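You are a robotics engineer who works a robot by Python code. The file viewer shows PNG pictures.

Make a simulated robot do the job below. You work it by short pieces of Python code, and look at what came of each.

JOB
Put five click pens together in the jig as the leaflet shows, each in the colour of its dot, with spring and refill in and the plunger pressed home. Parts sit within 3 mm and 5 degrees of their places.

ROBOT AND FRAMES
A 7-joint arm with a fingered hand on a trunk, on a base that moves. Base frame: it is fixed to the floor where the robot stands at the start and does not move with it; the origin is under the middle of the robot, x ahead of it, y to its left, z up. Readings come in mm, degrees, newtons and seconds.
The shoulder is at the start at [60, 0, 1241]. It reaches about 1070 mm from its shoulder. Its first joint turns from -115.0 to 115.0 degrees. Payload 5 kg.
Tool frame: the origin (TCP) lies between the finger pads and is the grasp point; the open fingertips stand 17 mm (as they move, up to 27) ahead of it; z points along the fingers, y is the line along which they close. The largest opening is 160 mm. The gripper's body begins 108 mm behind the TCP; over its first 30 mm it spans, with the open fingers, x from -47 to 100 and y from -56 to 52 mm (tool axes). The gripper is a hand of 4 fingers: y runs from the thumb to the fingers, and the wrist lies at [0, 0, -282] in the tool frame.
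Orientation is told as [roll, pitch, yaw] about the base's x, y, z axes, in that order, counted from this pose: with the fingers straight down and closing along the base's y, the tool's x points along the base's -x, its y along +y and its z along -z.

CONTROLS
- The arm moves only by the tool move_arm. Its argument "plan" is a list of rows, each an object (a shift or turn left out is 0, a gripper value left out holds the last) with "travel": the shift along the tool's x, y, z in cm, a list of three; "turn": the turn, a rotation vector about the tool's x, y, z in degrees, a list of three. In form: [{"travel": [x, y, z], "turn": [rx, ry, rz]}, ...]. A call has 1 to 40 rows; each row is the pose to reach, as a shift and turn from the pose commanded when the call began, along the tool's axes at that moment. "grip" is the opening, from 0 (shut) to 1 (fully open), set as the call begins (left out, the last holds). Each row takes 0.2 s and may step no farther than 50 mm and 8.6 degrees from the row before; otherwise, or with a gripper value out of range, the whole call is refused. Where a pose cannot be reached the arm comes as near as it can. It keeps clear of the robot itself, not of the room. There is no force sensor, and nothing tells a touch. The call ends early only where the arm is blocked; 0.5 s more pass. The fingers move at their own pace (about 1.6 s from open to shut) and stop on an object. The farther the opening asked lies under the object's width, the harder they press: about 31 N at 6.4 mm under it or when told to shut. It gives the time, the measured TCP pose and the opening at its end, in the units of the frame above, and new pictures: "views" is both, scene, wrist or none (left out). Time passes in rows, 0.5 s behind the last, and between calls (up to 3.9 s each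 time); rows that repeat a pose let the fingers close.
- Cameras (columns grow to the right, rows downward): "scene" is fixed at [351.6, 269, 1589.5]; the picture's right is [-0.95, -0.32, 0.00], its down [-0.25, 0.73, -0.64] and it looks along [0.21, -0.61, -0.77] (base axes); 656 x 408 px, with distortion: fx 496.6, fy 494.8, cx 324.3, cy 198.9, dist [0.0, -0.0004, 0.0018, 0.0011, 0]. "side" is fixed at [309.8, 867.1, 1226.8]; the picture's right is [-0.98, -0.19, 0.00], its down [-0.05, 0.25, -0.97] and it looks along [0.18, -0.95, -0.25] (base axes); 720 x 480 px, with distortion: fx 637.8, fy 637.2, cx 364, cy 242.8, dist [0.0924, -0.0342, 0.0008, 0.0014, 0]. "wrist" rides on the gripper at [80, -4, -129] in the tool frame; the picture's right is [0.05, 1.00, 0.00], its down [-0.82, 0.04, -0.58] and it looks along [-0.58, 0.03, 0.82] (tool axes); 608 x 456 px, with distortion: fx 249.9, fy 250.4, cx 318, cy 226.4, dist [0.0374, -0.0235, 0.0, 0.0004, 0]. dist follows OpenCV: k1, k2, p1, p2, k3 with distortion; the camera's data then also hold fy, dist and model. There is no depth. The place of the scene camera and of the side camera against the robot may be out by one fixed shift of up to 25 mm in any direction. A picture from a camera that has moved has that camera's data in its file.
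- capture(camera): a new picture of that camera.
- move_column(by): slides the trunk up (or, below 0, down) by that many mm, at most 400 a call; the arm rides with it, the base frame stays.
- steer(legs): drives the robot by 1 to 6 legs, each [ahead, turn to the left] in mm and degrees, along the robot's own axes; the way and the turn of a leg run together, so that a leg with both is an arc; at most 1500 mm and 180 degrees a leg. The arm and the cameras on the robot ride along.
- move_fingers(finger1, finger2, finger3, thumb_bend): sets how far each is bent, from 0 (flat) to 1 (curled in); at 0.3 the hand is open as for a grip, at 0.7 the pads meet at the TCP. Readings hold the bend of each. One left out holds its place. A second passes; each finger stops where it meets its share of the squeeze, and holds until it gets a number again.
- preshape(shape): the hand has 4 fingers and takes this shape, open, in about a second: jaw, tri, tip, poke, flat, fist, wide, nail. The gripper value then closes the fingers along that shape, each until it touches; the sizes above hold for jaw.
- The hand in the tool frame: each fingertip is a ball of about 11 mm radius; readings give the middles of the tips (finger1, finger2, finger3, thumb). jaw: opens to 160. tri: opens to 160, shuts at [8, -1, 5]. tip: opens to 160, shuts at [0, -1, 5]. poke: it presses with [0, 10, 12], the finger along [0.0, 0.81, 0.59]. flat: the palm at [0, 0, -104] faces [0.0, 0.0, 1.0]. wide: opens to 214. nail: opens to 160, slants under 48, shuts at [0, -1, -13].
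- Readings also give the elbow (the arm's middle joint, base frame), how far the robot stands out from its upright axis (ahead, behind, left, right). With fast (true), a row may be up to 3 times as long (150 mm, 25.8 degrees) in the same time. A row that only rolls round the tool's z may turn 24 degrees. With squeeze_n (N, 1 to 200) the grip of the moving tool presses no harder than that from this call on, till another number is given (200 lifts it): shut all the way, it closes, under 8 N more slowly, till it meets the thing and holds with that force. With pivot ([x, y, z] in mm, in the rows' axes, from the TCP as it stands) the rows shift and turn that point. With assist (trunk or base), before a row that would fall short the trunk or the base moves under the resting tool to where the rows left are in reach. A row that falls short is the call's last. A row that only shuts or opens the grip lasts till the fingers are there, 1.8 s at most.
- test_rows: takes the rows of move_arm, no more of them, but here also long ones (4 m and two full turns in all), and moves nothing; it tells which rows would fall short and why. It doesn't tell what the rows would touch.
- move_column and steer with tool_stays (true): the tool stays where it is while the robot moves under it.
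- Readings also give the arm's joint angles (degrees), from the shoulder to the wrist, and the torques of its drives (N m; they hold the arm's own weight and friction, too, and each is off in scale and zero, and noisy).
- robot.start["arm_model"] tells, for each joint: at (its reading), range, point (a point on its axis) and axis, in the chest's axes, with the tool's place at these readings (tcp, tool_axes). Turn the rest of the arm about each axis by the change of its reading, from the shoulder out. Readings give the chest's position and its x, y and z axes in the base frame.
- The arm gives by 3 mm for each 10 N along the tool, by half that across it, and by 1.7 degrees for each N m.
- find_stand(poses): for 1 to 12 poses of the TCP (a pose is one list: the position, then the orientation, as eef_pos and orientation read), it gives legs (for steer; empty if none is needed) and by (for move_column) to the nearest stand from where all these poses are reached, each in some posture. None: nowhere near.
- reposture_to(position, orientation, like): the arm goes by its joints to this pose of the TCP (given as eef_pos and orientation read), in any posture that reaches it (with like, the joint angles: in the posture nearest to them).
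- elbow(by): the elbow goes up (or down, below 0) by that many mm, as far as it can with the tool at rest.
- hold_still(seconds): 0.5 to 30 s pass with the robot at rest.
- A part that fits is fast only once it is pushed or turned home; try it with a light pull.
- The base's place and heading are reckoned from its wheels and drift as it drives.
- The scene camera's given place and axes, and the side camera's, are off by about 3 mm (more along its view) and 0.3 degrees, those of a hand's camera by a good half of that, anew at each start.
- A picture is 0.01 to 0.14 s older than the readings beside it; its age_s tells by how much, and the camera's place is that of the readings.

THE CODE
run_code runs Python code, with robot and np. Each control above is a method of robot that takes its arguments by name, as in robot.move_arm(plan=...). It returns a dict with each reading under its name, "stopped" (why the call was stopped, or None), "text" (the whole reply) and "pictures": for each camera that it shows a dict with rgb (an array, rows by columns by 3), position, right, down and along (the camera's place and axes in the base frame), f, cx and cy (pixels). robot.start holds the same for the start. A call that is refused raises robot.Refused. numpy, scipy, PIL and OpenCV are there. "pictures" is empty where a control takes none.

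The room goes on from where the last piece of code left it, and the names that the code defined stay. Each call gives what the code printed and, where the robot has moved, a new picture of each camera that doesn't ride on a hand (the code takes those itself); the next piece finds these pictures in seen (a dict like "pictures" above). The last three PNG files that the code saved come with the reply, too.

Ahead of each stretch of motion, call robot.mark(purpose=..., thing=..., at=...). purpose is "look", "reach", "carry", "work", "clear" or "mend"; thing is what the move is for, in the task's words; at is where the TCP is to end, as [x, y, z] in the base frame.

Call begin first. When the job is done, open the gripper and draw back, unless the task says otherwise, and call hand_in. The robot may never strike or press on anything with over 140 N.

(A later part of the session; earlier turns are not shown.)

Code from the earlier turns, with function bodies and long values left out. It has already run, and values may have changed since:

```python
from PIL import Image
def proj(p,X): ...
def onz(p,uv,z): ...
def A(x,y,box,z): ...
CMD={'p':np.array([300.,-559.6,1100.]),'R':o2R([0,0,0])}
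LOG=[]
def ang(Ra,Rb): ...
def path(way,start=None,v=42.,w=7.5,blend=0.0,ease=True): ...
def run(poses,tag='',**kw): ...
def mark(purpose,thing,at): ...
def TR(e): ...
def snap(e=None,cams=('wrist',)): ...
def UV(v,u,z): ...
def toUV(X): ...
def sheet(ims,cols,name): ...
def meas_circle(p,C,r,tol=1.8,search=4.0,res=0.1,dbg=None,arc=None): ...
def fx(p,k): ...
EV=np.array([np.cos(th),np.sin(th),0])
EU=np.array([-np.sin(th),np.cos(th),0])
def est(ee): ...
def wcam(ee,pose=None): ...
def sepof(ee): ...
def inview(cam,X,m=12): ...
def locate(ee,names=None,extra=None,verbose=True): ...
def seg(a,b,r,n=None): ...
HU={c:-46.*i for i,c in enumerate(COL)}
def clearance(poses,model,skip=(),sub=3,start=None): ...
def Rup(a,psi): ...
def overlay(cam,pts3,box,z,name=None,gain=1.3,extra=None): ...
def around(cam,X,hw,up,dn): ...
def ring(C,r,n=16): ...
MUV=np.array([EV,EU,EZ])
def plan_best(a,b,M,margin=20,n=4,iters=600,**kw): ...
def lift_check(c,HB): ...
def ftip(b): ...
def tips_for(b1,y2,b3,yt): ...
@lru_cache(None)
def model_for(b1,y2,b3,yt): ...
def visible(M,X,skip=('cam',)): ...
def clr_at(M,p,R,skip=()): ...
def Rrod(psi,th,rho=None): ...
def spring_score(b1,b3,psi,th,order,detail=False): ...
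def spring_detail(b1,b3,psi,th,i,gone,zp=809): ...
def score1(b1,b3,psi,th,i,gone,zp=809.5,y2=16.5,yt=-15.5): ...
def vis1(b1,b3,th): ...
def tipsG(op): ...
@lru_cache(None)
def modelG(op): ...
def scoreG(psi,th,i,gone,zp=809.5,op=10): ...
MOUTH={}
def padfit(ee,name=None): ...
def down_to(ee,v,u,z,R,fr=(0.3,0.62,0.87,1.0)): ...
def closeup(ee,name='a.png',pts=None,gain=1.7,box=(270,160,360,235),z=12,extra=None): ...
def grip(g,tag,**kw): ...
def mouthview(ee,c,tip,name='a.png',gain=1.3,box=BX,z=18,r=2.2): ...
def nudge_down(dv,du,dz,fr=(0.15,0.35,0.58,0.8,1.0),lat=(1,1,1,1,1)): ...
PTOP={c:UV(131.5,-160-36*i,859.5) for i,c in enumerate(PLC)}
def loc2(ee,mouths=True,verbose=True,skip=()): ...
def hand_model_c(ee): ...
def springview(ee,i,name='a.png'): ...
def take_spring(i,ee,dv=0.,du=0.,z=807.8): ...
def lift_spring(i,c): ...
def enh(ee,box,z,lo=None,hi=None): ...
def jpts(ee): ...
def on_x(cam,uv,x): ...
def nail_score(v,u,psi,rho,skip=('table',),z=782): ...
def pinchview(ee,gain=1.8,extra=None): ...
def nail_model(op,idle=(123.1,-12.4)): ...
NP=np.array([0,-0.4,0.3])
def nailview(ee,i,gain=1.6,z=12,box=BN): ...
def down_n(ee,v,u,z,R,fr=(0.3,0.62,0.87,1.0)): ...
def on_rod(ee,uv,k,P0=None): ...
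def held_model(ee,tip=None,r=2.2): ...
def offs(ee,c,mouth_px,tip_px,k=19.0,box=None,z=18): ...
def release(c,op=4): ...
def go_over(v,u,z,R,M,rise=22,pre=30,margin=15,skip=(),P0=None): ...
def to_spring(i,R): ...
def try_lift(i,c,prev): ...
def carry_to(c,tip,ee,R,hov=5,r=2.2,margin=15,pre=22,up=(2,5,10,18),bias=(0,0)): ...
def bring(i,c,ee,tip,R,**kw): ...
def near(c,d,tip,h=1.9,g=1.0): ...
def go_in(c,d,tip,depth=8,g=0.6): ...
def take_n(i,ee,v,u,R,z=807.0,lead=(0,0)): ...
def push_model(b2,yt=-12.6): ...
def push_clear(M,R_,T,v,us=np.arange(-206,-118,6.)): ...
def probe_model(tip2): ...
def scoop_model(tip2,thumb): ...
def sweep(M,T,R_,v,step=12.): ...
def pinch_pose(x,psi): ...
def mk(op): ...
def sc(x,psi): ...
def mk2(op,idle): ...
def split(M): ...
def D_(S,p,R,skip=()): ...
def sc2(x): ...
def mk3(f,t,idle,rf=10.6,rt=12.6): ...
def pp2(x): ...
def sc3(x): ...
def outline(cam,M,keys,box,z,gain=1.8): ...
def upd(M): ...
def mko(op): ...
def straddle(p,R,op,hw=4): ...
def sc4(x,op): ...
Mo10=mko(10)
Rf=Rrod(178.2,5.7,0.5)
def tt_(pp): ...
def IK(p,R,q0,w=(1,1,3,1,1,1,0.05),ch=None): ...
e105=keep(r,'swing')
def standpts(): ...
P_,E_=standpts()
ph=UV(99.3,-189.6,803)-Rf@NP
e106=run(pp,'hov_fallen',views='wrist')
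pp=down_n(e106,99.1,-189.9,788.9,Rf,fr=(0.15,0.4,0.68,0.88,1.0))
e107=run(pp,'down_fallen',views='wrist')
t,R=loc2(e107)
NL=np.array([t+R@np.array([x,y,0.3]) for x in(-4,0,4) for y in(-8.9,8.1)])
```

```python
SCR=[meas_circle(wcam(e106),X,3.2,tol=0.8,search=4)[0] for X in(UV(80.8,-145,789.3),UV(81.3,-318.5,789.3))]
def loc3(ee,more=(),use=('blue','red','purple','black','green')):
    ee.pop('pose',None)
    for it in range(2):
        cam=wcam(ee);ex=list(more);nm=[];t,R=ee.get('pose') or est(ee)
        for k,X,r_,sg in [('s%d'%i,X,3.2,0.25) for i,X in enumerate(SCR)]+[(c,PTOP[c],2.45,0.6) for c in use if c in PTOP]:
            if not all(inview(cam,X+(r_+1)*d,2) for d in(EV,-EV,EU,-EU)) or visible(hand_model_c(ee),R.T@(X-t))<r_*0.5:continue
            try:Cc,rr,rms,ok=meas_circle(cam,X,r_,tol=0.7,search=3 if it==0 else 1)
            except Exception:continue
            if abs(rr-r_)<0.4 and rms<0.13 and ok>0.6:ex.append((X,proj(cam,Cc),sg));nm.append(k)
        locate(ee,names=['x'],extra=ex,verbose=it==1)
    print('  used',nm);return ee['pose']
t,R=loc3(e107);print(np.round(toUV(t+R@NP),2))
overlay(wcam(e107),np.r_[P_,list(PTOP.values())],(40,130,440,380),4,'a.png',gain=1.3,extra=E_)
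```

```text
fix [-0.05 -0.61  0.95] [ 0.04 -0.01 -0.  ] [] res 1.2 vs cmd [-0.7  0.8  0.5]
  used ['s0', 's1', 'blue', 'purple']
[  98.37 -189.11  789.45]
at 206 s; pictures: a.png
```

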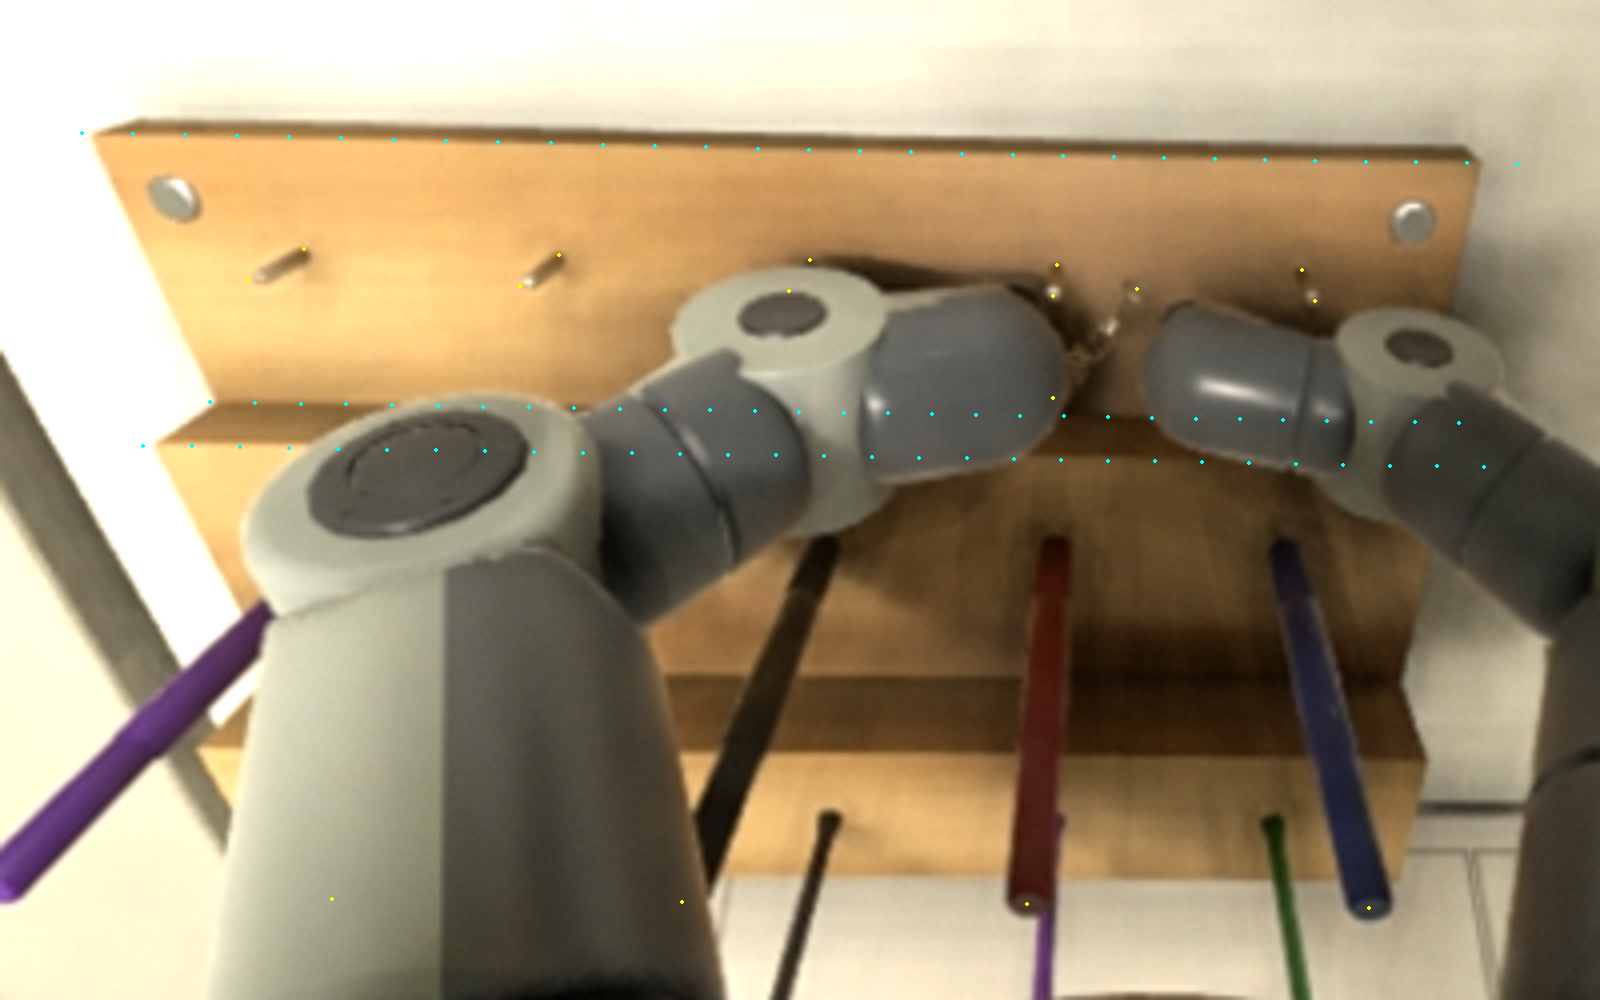

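```python
e108=run(nudge_down(1.1,-2.8,1.6,fr=(0.5,1),lat=(0.6,1)),'stand_fallen',views='wrist');t,R=loc3(e108);o=toUV(t+R@NP);print(np.round(o,2),e108['joint torques'])
bb=(280,175,355,240);ims=[overlay(wcam(e108),None,bb,12,None,gain=2.2)]
if o[2]<788.9 and abs(o[0]-99.4)<1.3 and abs(o[1]+191.7)<1.6:
    e109=grip(0,'close_fallen',squeeze_n=5,views='wrist');t,R=loc3(e109);print(np.round(toUV(t+R@NP),2),sepof(e109));ims.append(overlay(wcam(e109),None,bb,12,None,gain=2.2))
sheet(ims,2,'a.png')
```

```text
t 206.8 pos [604.0, -307.0, 787.8] ori [-0.2, 5.8, -7.5] w 8.8 stop None | cmd [ 605.8 -308.8  787.6] dR 0.32
   tips [[30.1, 123.7, -14.8], [0.1, 15.8, -11.3], [-31.1, 125.3, -14.1], [0.3, -18.4, -14.4]] bend [0.02, 0.72, 0.02, 0.58] q [22.6, 67.9, -9.3, 73.4, -4.6, 52.4, -129.8]
  fix [ 0.11 -0.28  0.56] [ 0.03  0.01 -0.01] [] res 2.0 vs cmd [-1.4  1.3  0.8]
  used ['s0', 's1', 'blue', 'purple']
[  98.83 -191.42  788.09] [0.91, -25.67, 0.38, -11.73, 0.08, 0.1, -0.15]
t 207.7 pos [604.2, -307.1, 788.3] ori [-0.2, 5.8, -7.5] w 0.0 stop None | cmd [ 605.8 -308.8  787.6] dR 0.32
   tips [[29.3, 123.7, -14.1], [-0.2, 8.6, -11.9], [-30.0, 123.0, -12.9], [0.7, -12.0, -12.8]] bend [0.03, 0.75, 0.03, 0.85] q [22.6, 67.9, -9.3, 73.4, -4.6, 52.3, -129.7]
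  fix [ 0.42 -0.67  0.47] [ 0.08 -0.   -0.02] [] res 2.8 vs cmd [-0.9  0.8  1.2]
  used ['s1', 'blue', 'purple', 'black']
[  99.33 -191.87  788.48] 20.639282933280413
at 208 s; pictures: scene, side, a.png
```

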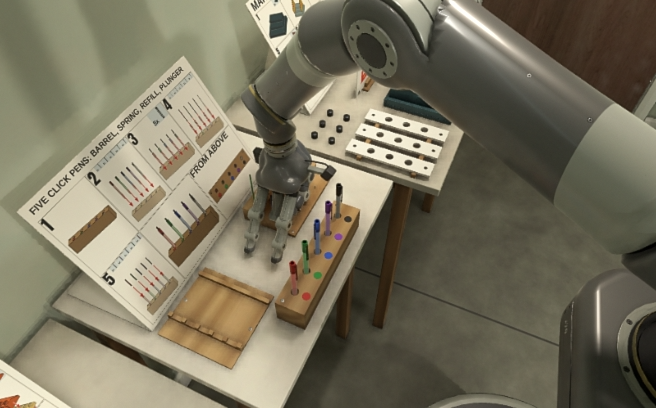

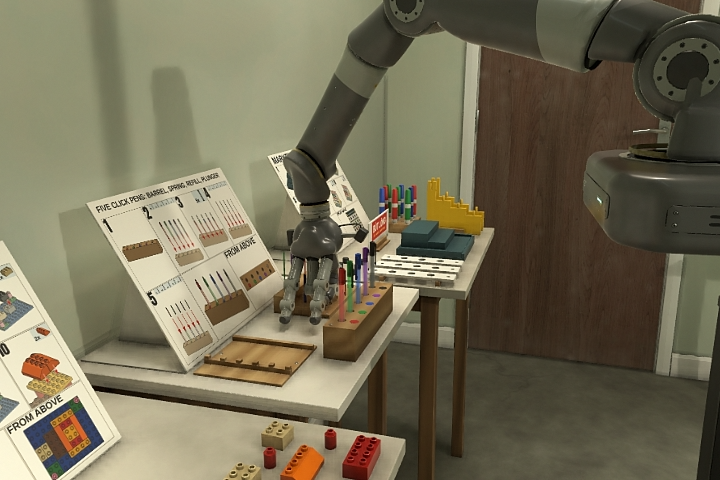

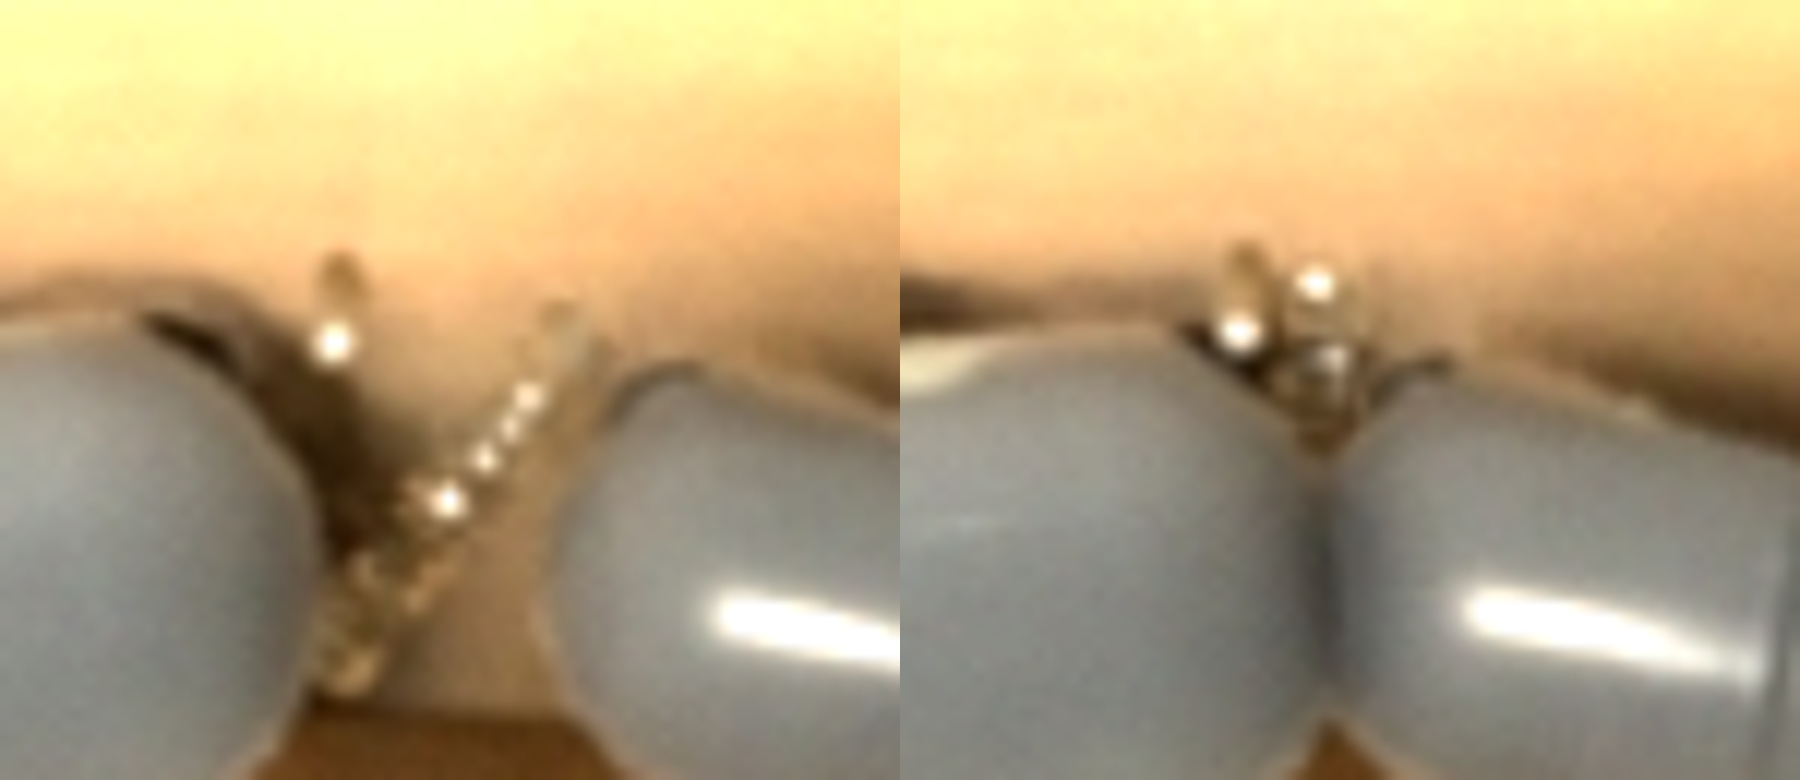

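```python
e110=run([(CMD['p']+[0,0,z],CMD['R']) for z in(4,11,19,27)],'lift_fallen',views='wrist');t,R=loc3(e110);print(np.round(toUV(t+R@NP),2),sepof(e110))
bb=(280,160,355,240)
sheet([overlay(wcam(e109),None,bb,12,None,gain=1.3),overlay(wcam(e110),None,bb,12,None,gain=1.3)],2,'a.png')
```

```text
t 208.9 pos [603.0, -308.3, 814.8] ori [-0.3, 5.8, -7.4] w 0.0 stop None | cmd [ 605.8 -308.8  814.6] dR 0.26
   tips [[29.9, 99.8, 2.3], [-0.2, 8.6, -11.9], [-30.3, 100.2, 2.3], [-0.1, -11.2, -13.8]] bend [0.23, 0.75, 0.22, 0.85] q [22.6, 64.8, -9.4, 75.3, -5.5, 53.7, -130.2]
  fix [ 1.21 -0.51  0.45] [ 0.04 -0.   -0.05] [] res 0.7 vs cmd [-1.6  0.1  0.5]
  used ['s0', 's1', 'blue', 'red', 'purple', 'black']
[  98.57 -192.55  814.84] 19.891204086228665
at 209 s; pictures: scene, side, a.png
```

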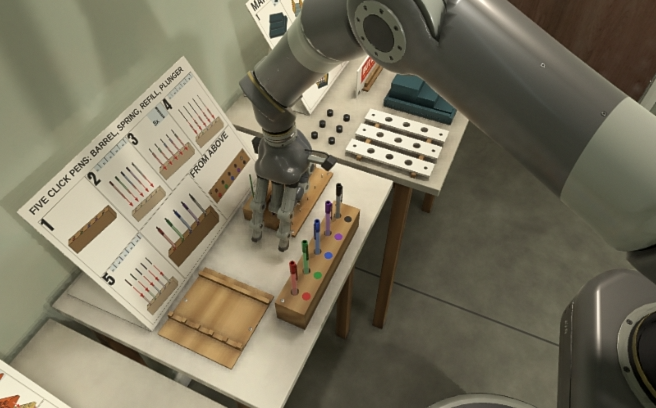

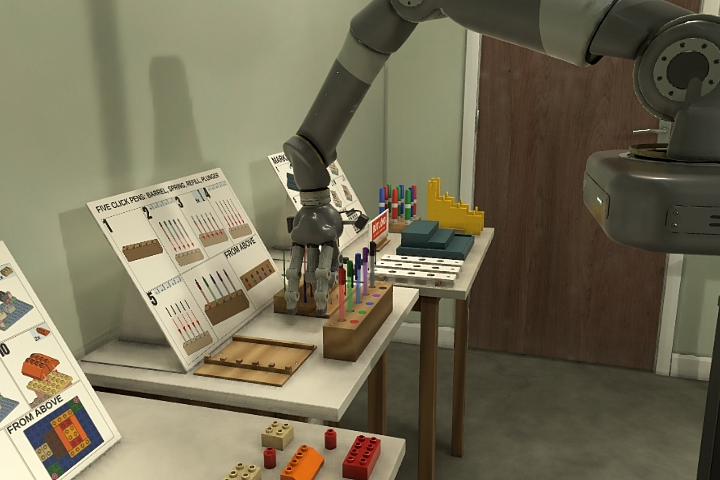

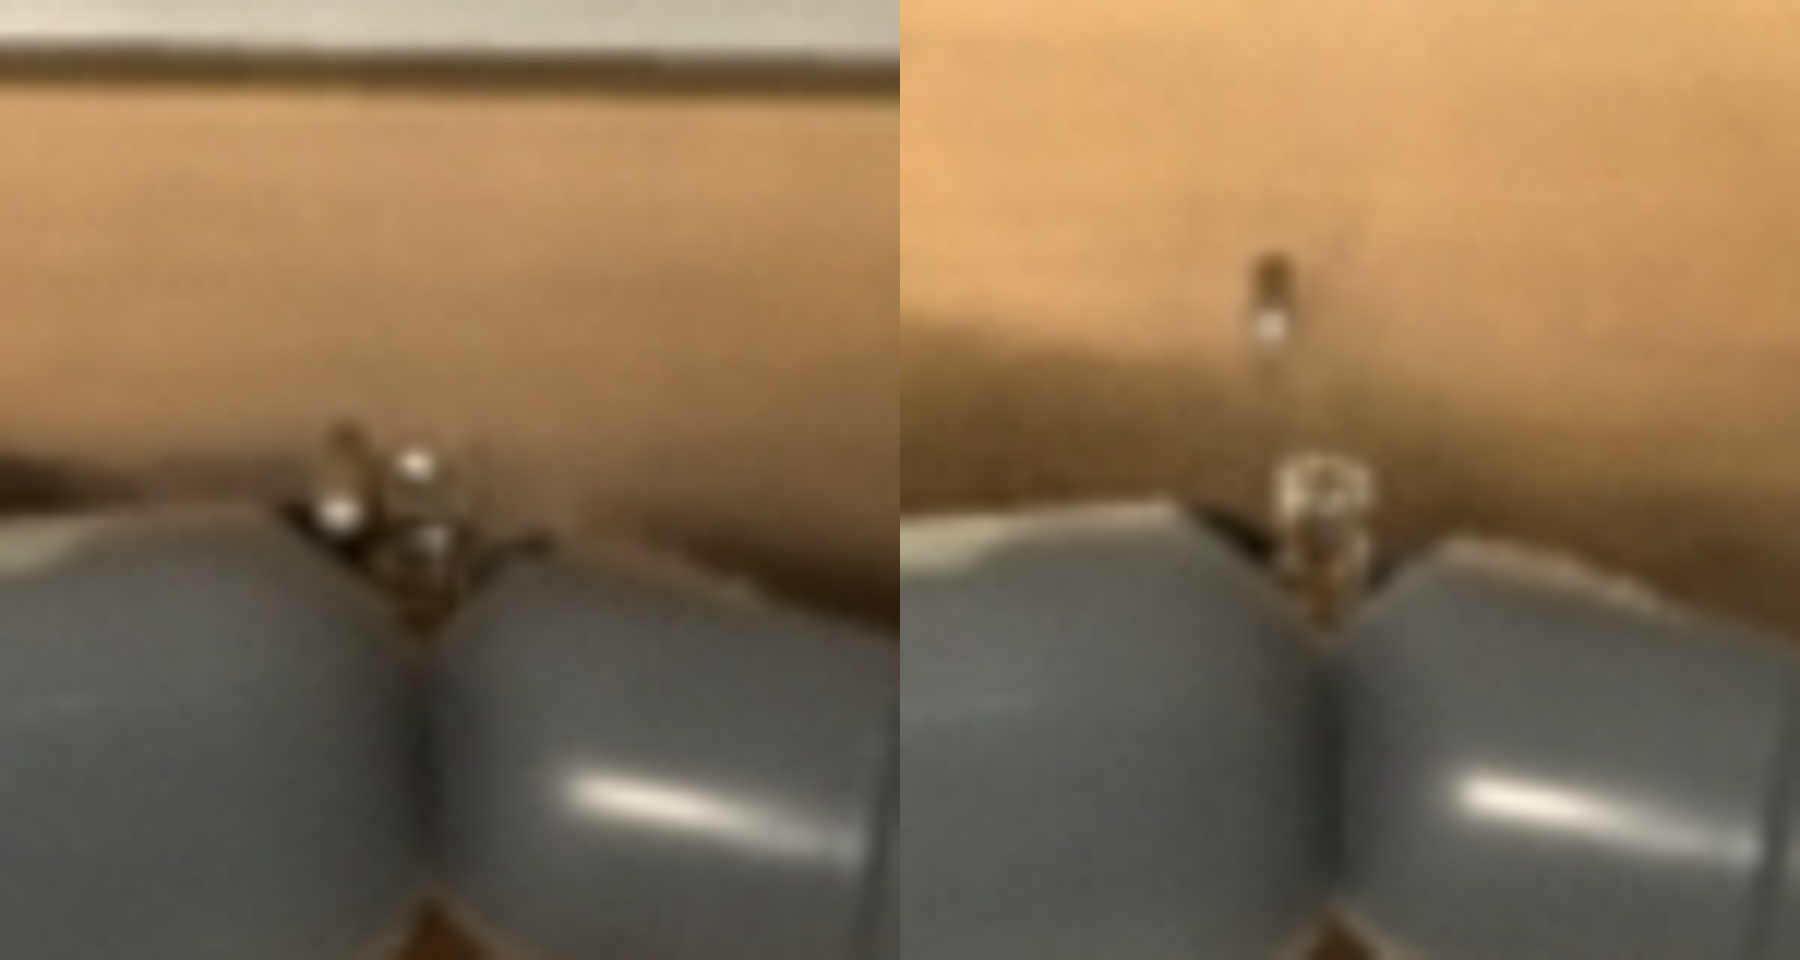

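```python
for e in LOG:
    if e['tag'] in('in_black','in_blue','ins_red','ins_green','ins_purple') and e['time']<130:
        t,R=TR(e);print(e['tag'],np.round(MUV@R,2).T.tolist(),e['joint angles'],e['elbow'])
t,R=e109['pose'];px=A(426,478,bb,12);X=onz(wcam(e109),px,790.3);tipS=R.T@(X-t);aS=R.T@np.array([*R[:2,0],0]);aS/=np.linalg.norm(aS);print(np.round(tipS,2),np.round(aS,3),np.round(toUV(X),1))
Mh=upd(mk3((8.6,-11.9),(-11.2,-13.8),(100,2.3)));Mh['part']=np.array(seg(tipS-aS*2,tipS-aS*20,2.2))
for psi in(-40,-20,15,20,30,45):
    Rb=Rup(aS,psi);pb=MOUTH['black']+[0,0,-3]-Rb@tipS;M_={k:v for k,v in Mh.items() if k!='part'}
    print(psi,np.round(MUV@Rb,2).T.tolist(),'wrist',np.round(pb-282*Rb[:,2]));clearance([(pb,Rb)],M_,start=(pb,Rb),sub=1,skip=(('th','b_black'),('f2','b_black'),('th','clip_black'),('f2','clip_black')))
    p1=CMD['p']+[0,0,130];pp=[(p1,CMD['R']),(pb+[0,0,30],Rb),(pb,Rb)];print('   ',tt_(pp))
```

```text
in_blue [[-0.18, -0.03, 0.98], [0.08, -1.0, -0.02], [0.98, 0.07, 0.18]] [49.8, 88.7, 1.2, 116.8, 11.2, -155.0, 135.3] [311.1, -296.8, 1208.5]
in_black [[0.19, 0.05, 0.98], [0.1, -0.99, 0.03], [0.98, 0.09, -0.2]] [98.6, 82.5, 30.9, 121.6, -59.0, -58.7, 76.0] [22.9, -386.2, 1259.1]
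ins_red [[0.2, 0.02, 0.98], [0.05, -1.0, 0.01], [0.98, 0.05, -0.2]] [42.3, 79.3, 8.9, 135.6, 10.2, -127.2, 107.3] [349.7, -255.2, 1277.6]
ins_purple [[0.2, -0.01, 0.98], [-0.12, -0.99, 0.02], [0.97, -0.12, -0.2]] [96.9, 89.9, 32.6, 131.4, -32.6, -74.6, 58.3] [33.1, -387.1, 1202.7]
ins_green [[0.19, 0.02, 0.98], [-0.1, -0.99, 0.03], [0.98, -0.1, -0.19]] [70.6, 87.3, 24.2, 135.8, -8.3, -108.2, 75.3] [202.6, -362.4, 1214.0]
[ 8.84 -0.91 -0.64] [0.995 0.    0.101] [  90.6 -192.1  790.3]
-40 [[-0.08, 0.06, -0.99], [0.64, 0.77, -0.0], [0.76, -0.64, -0.1]] wrist [313. -89. 963.]
  clear: [('f1-clip_blue', -16.4, 0), ('f1-b_blue', -13.6, 0), ('f2-clip_purple', -3.4, 0), ('f2-b_purple', -2.7, 0), ('f2-clip_blue', -0.7, 0), ('f2-b_blue', 0.5, 0)]
    every row is in reach
-20 [[-0.09, 0.03, -0.99], [0.34, 0.94, -0.0], [0.93, -0.34, -0.1]] wrist [ 256. -168.  963.]
  clear: [('f1-clip_blue', -15.3, 0), ('f1-b_blue', -12.5, 0), ('f2-clip_purple', -3.9, 0), ('f2-b_purple', -3.6, 0), ('f2-clip_blue', 15.4, 0), ('f2-b_blue', 18.0, 0)]
    every row is in reach
15 [[-0.1, -0.03, -0.99], [-0.26, 0.97, -0.0], [0.96, 0.26, -0.1]] wrist [ 231. -334.  963.]
  clear: [('f1-clip_blue', 8.2, 0), ('f1-b_blue', 11.0, 0), ('f2-clip_purple', 12.1, 0), ('f2-b_purple', 14.8, 0), ('f3-clip_blue', 27.0, 0), ('f3-b_blue', 28.1, 0)]
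    every row is in reach
20 [[-0.09, -0.03, -0.99], [-0.34, 0.94, -0.0], [0.93, 0.34, -0.1]] wrist [ 236. -358.  963.]
  clear: [('f2-clip_purple', 15.3, 0), ('f1-clip_blue', 16.0, 0), ('f2-b_purple', 18.0, 0), ('f1-b_blue', 18.8, 0), ('f3-clip_blue', 30.5, 0), ('f3-b_blue', 32.0, 0)]
    every row is in reach
30 [[-0.09, -0.05, -0.99], [-0.5, 0.87, -0.0], [0.86, 0.5, -0.1]] wrist [ 252. -404.  963.]
  clear: [('f2-clip_purple', 21.7, 0), ('f2-b_purple', 24.5, 0), ('f1-clip_blue', 32.0, 0), ('f1-b_blue', 34.8, 0), ('f3-clip_blue', 40.6, 0), ('th-clip_purple', 40.9, 0)]
    would fall short: row 2, 3 (row 2: joint 1, 7 at its end (1 is at the shoulder); short by 27.0 mm and 24.0 degrees; another posture of the arm reaches the last pose; with assist the robot looks for a place from which the rows are 
45 [[-0.07, -0.07, -0.99], [-0.71, 0.71, -0.0], [0.7, 0.7, -0.1]] wrist [ 290. -466.  963.]
  clear: [('f2-clip_purple', 29.2, 0), ('f2-b_purple', 32.0, 0), ('th-clip_purple', 41.5, 0), ('th-b_purple', 44.3, 0), ('f1-clip_blue', 55.4, 0), ('f1-clip_purple', 57.1, 0)]
    would fall short: row 2, 3 (row 2: joint 1, 7 at its end (1 is at the shoulder); short by 26.0 mm and 25.0 degrees; another posture of the arm reaches the last pose; with assist the robot looks for a place from which the rows are
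at 209 s; pictures: scene, side
```

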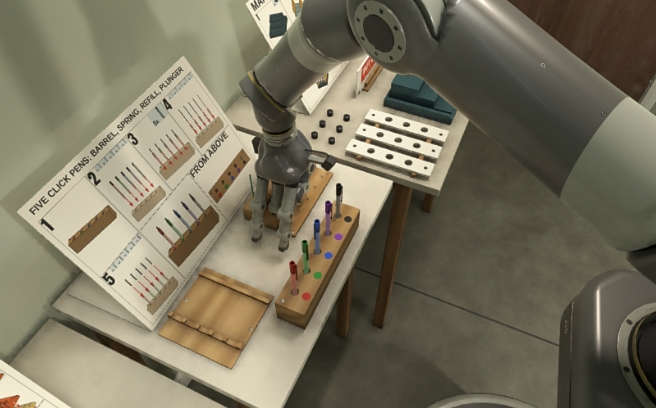

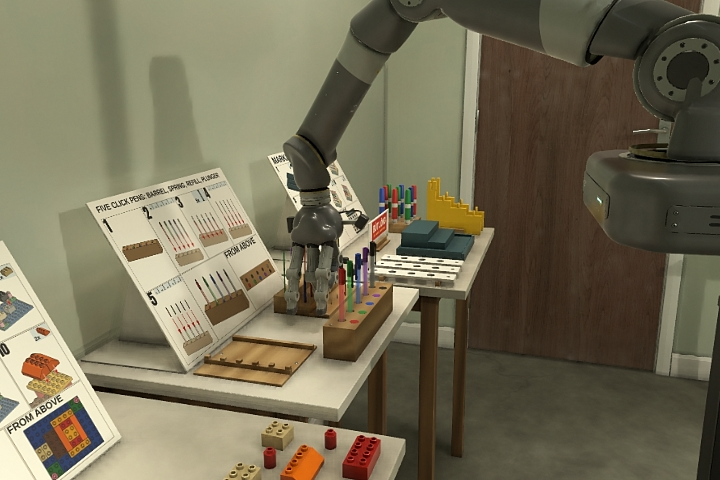

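```python
tipS=np.array([8.7,-0.9,-0.9]);Rb=Rup(aS,17)
pb=MOUTH['black']+[0,0,6]-Rb@tipS
a=(CMD['p']+[0,0,45],CMD['R'])
way=plan_best(a,(pb+[0,0,14],Rb),Mh,margin=18,n=4,iters=600)
ps=path([(a[0],a[1],26)]+way+[(pb+[0,0,5],Rb,12),(pb,Rb,6)],v=34,w=7);print(len(ps));clearance(ps[:-2],Mh);print(tt_(ps+[(pb-[0,0,10],Rb)]))
print([tuple(int(x) for x in np.round(toUV(q[0]))) for q in ps]);print([round(ang(ps[0][1],q[1])) for q in ps])
print([tuple(int(x) for x in q[0]-282*q[1][:,2]) for q in ps])
```

```text
best len 176 clr 14.2 wrist 400
18
  clear: [('f1-clip_blue', 11.1, 15), ('th-p_black', 13.5, 0), ('f1-b_blue', 13.9, 15), ('f2-p_blue', 13.9, 0), ('part-p_red', 15.0, 1), ('th-p_red', 15.5, 0)]
every row is in reach
[(100, -192, 827), (100, -192, 853), (96, -187, 881), (86, -179, 911), (68, -172, 938), (46, -169, 957), (29, -169, 964), (18, -170, 967), (11, -171, 967), (6, -173, 967), (3, -174, 966), (1, -176, 964), (0, -177, 962), (0, -179, 961), (0, -181, 959), (1, -182, 956), (1, -182, 946), (1, -182, 944)]
[0, 0, 5, 11, 17, 24, 31, 38, 45, 51, 58, 65, 72, 79, 86, 92, 92, 92]
[(633, -310, 1107), (633, -310, 1133), (606, -304, 1162), (565, -296, 1191), (519, -290, 1214), (466, -287, 1224), (419, -288, 1220), (379, -292, 1207), (345, -297, 1188), (316, -303, 1166), (291, -309, 1140), (271, -315, 1111), (254, -322, 1081), (243, -329, 1049), (235, -337, 1015), (232, -343, 984), (232, -343, 974), (232, -343, 971)]
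at 209 s; pictures: scene, side
```

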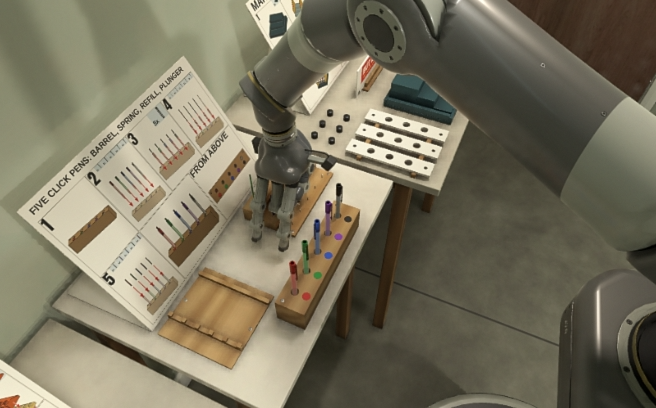

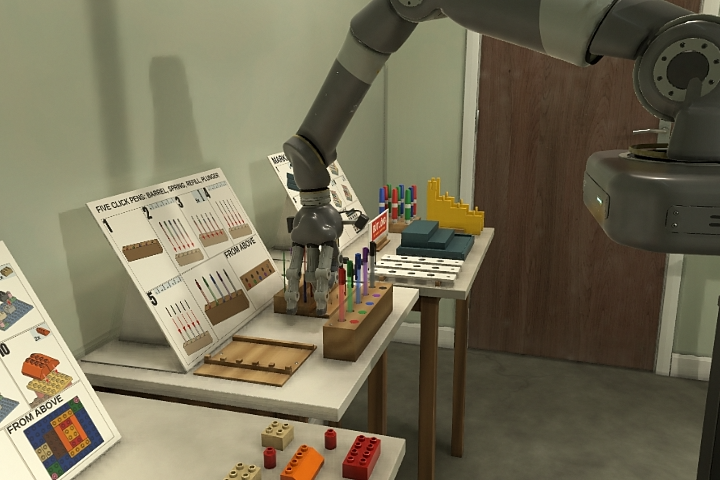

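```python
mark('carry','spring (black pen)',pb-[0,0,9])
e111=run(ps,'hov_black',views='wrist');t,R=est(e111);print(np.round(toUV(t+R@tipS)-toUV(MOUTH['black']),2),sepof(e111))
RG=np.concatenate([ring(MOUTH[c],4.7,12) for c in HU])
overlay(wcam(e111),RG,(0,0,608,456),2,'b.png',gain=1.3,extra=ring(t+R@tipS,2.2,8))
overlay(wcam(e111),RG,(280,150,355,225),14,'a.png',gain=1.5,extra=ring(t+R@tipS,2.2,8))
```

```text
t 214.3 pos [506.7, -288.4, 943.4] ori [3.9, -84.3, 7.6] w 0.0 stop None | cmd [ 508.1 -288.5  943.6] dR 0.47
   tips [[29.9, 99.8, 2.3], [-0.1, 4.7, -12.5], [-30.3, 100.2, 2.3], [-0.1, -9.2, -14.0]] bend [0.23, 0.76, 0.22, 0.85] q [106.4, 80.5, 40.4, 118.6, -88.9, -49.0, -81.4]
[-1.93  0.72  6.08] 13.98070098385628
at 214 s; pictures: scene, side, b.png, a.png
```

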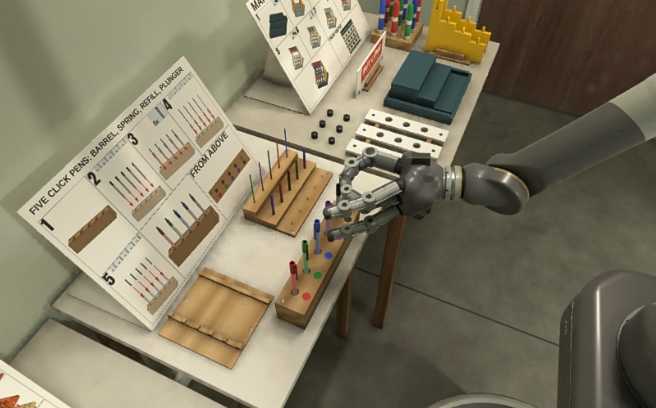

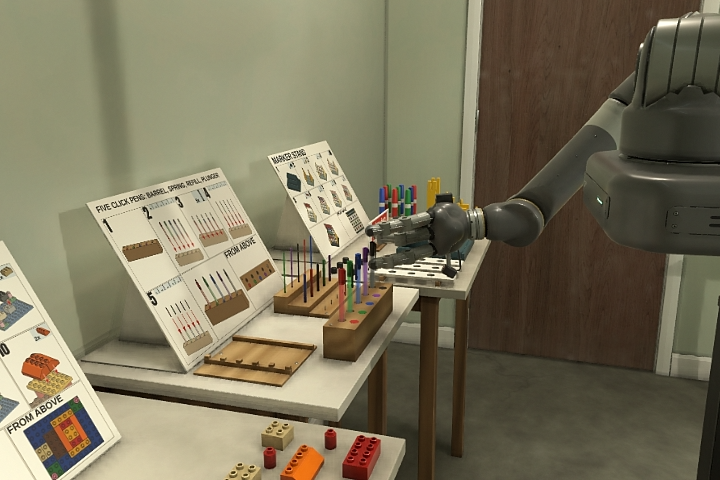

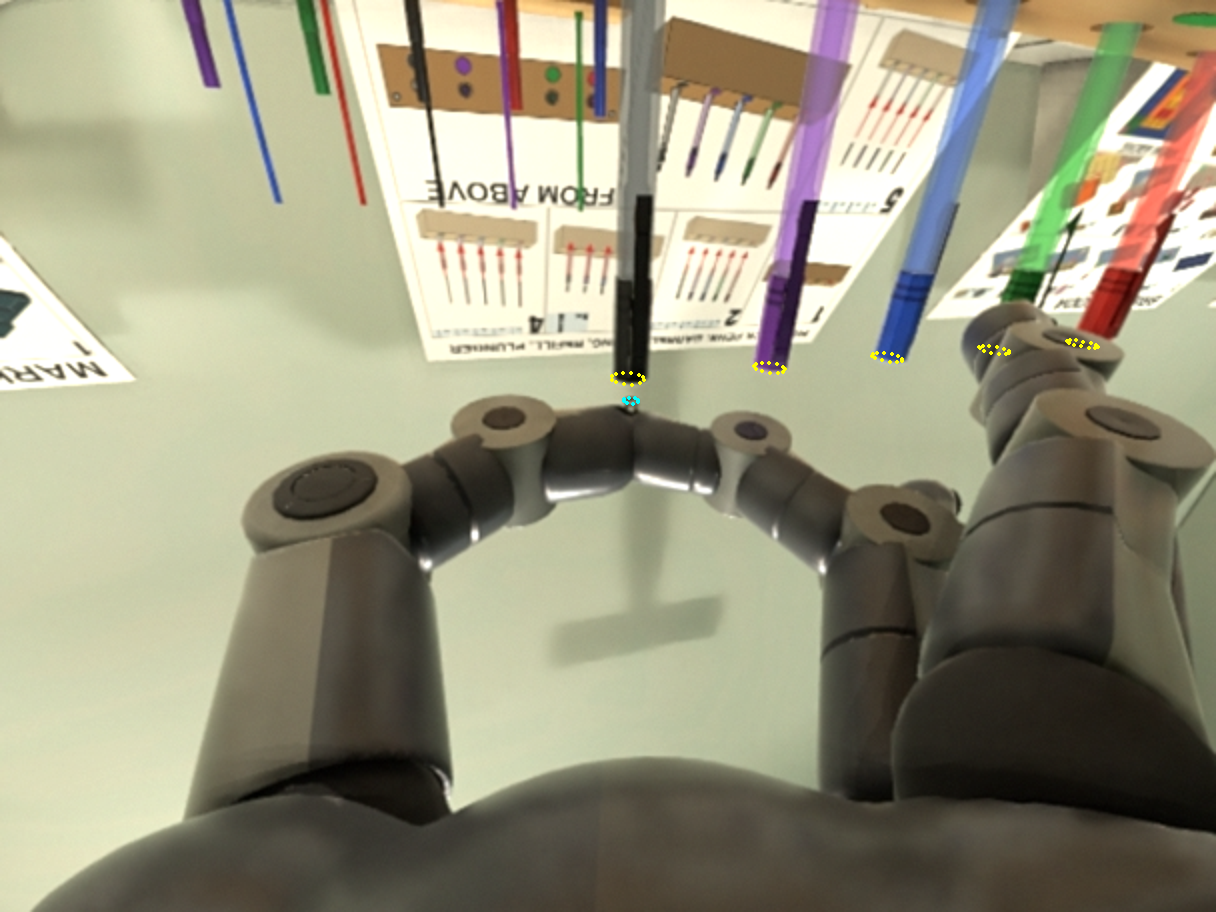

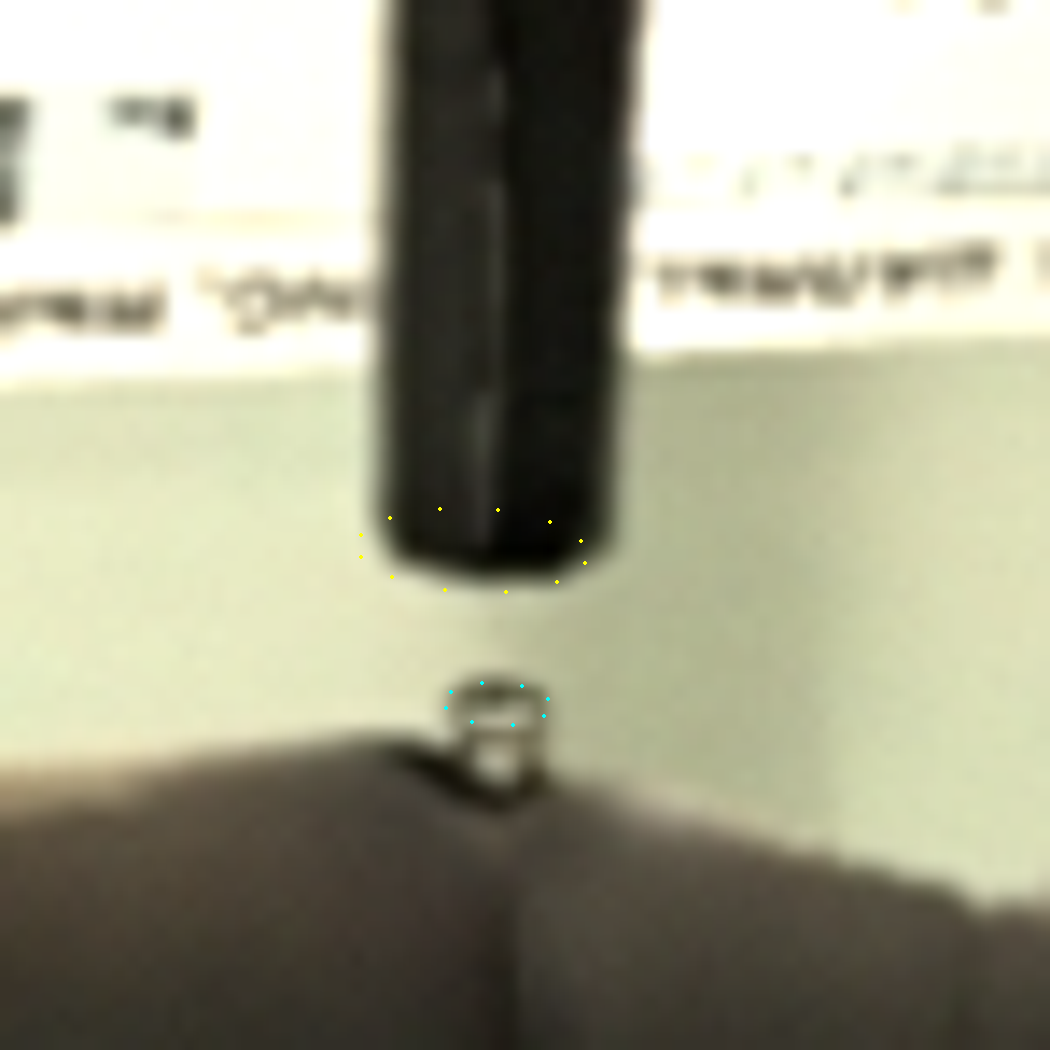

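```python
snap(e111,('scene','side'));t,R=est(e111)
cD=fx(e111['pictures']['side'],'D');cS=fx(e111['pictures']['scene'],'S')
for c_ in(cD,cS):d=t-c_['position'];print(np.round(R.T@d/np.linalg.norm(d),2),np.linalg.norm(d)/c_['f'])
SP=np.array([t+R@(tipS-aS*s) for s in(0,21.5)])
ims=[overlay(c_,None,around(c_,t,18,18,18),24,None,gain=1.5) for c_ in(cD,cS)]+[overlay(c_,ring(MOUTH['black'],4.7,8),around(c_,t,18,18,18),24,None,gain=1.5,extra=SP) for c_ in(cD,cS)]
sheet(ims,2,'a.png')
sheet([enh(e,(300,190,332,222),19,10,200) for e in(e109,e110,e111)],3,'b.png')
```

```text
[ 0.24 -0.97  0.  ] 1.910631255376987
[ 0.73 -0.67  0.13] 1.7777946447189847
at 214 s; pictures: a.png, b.png
```

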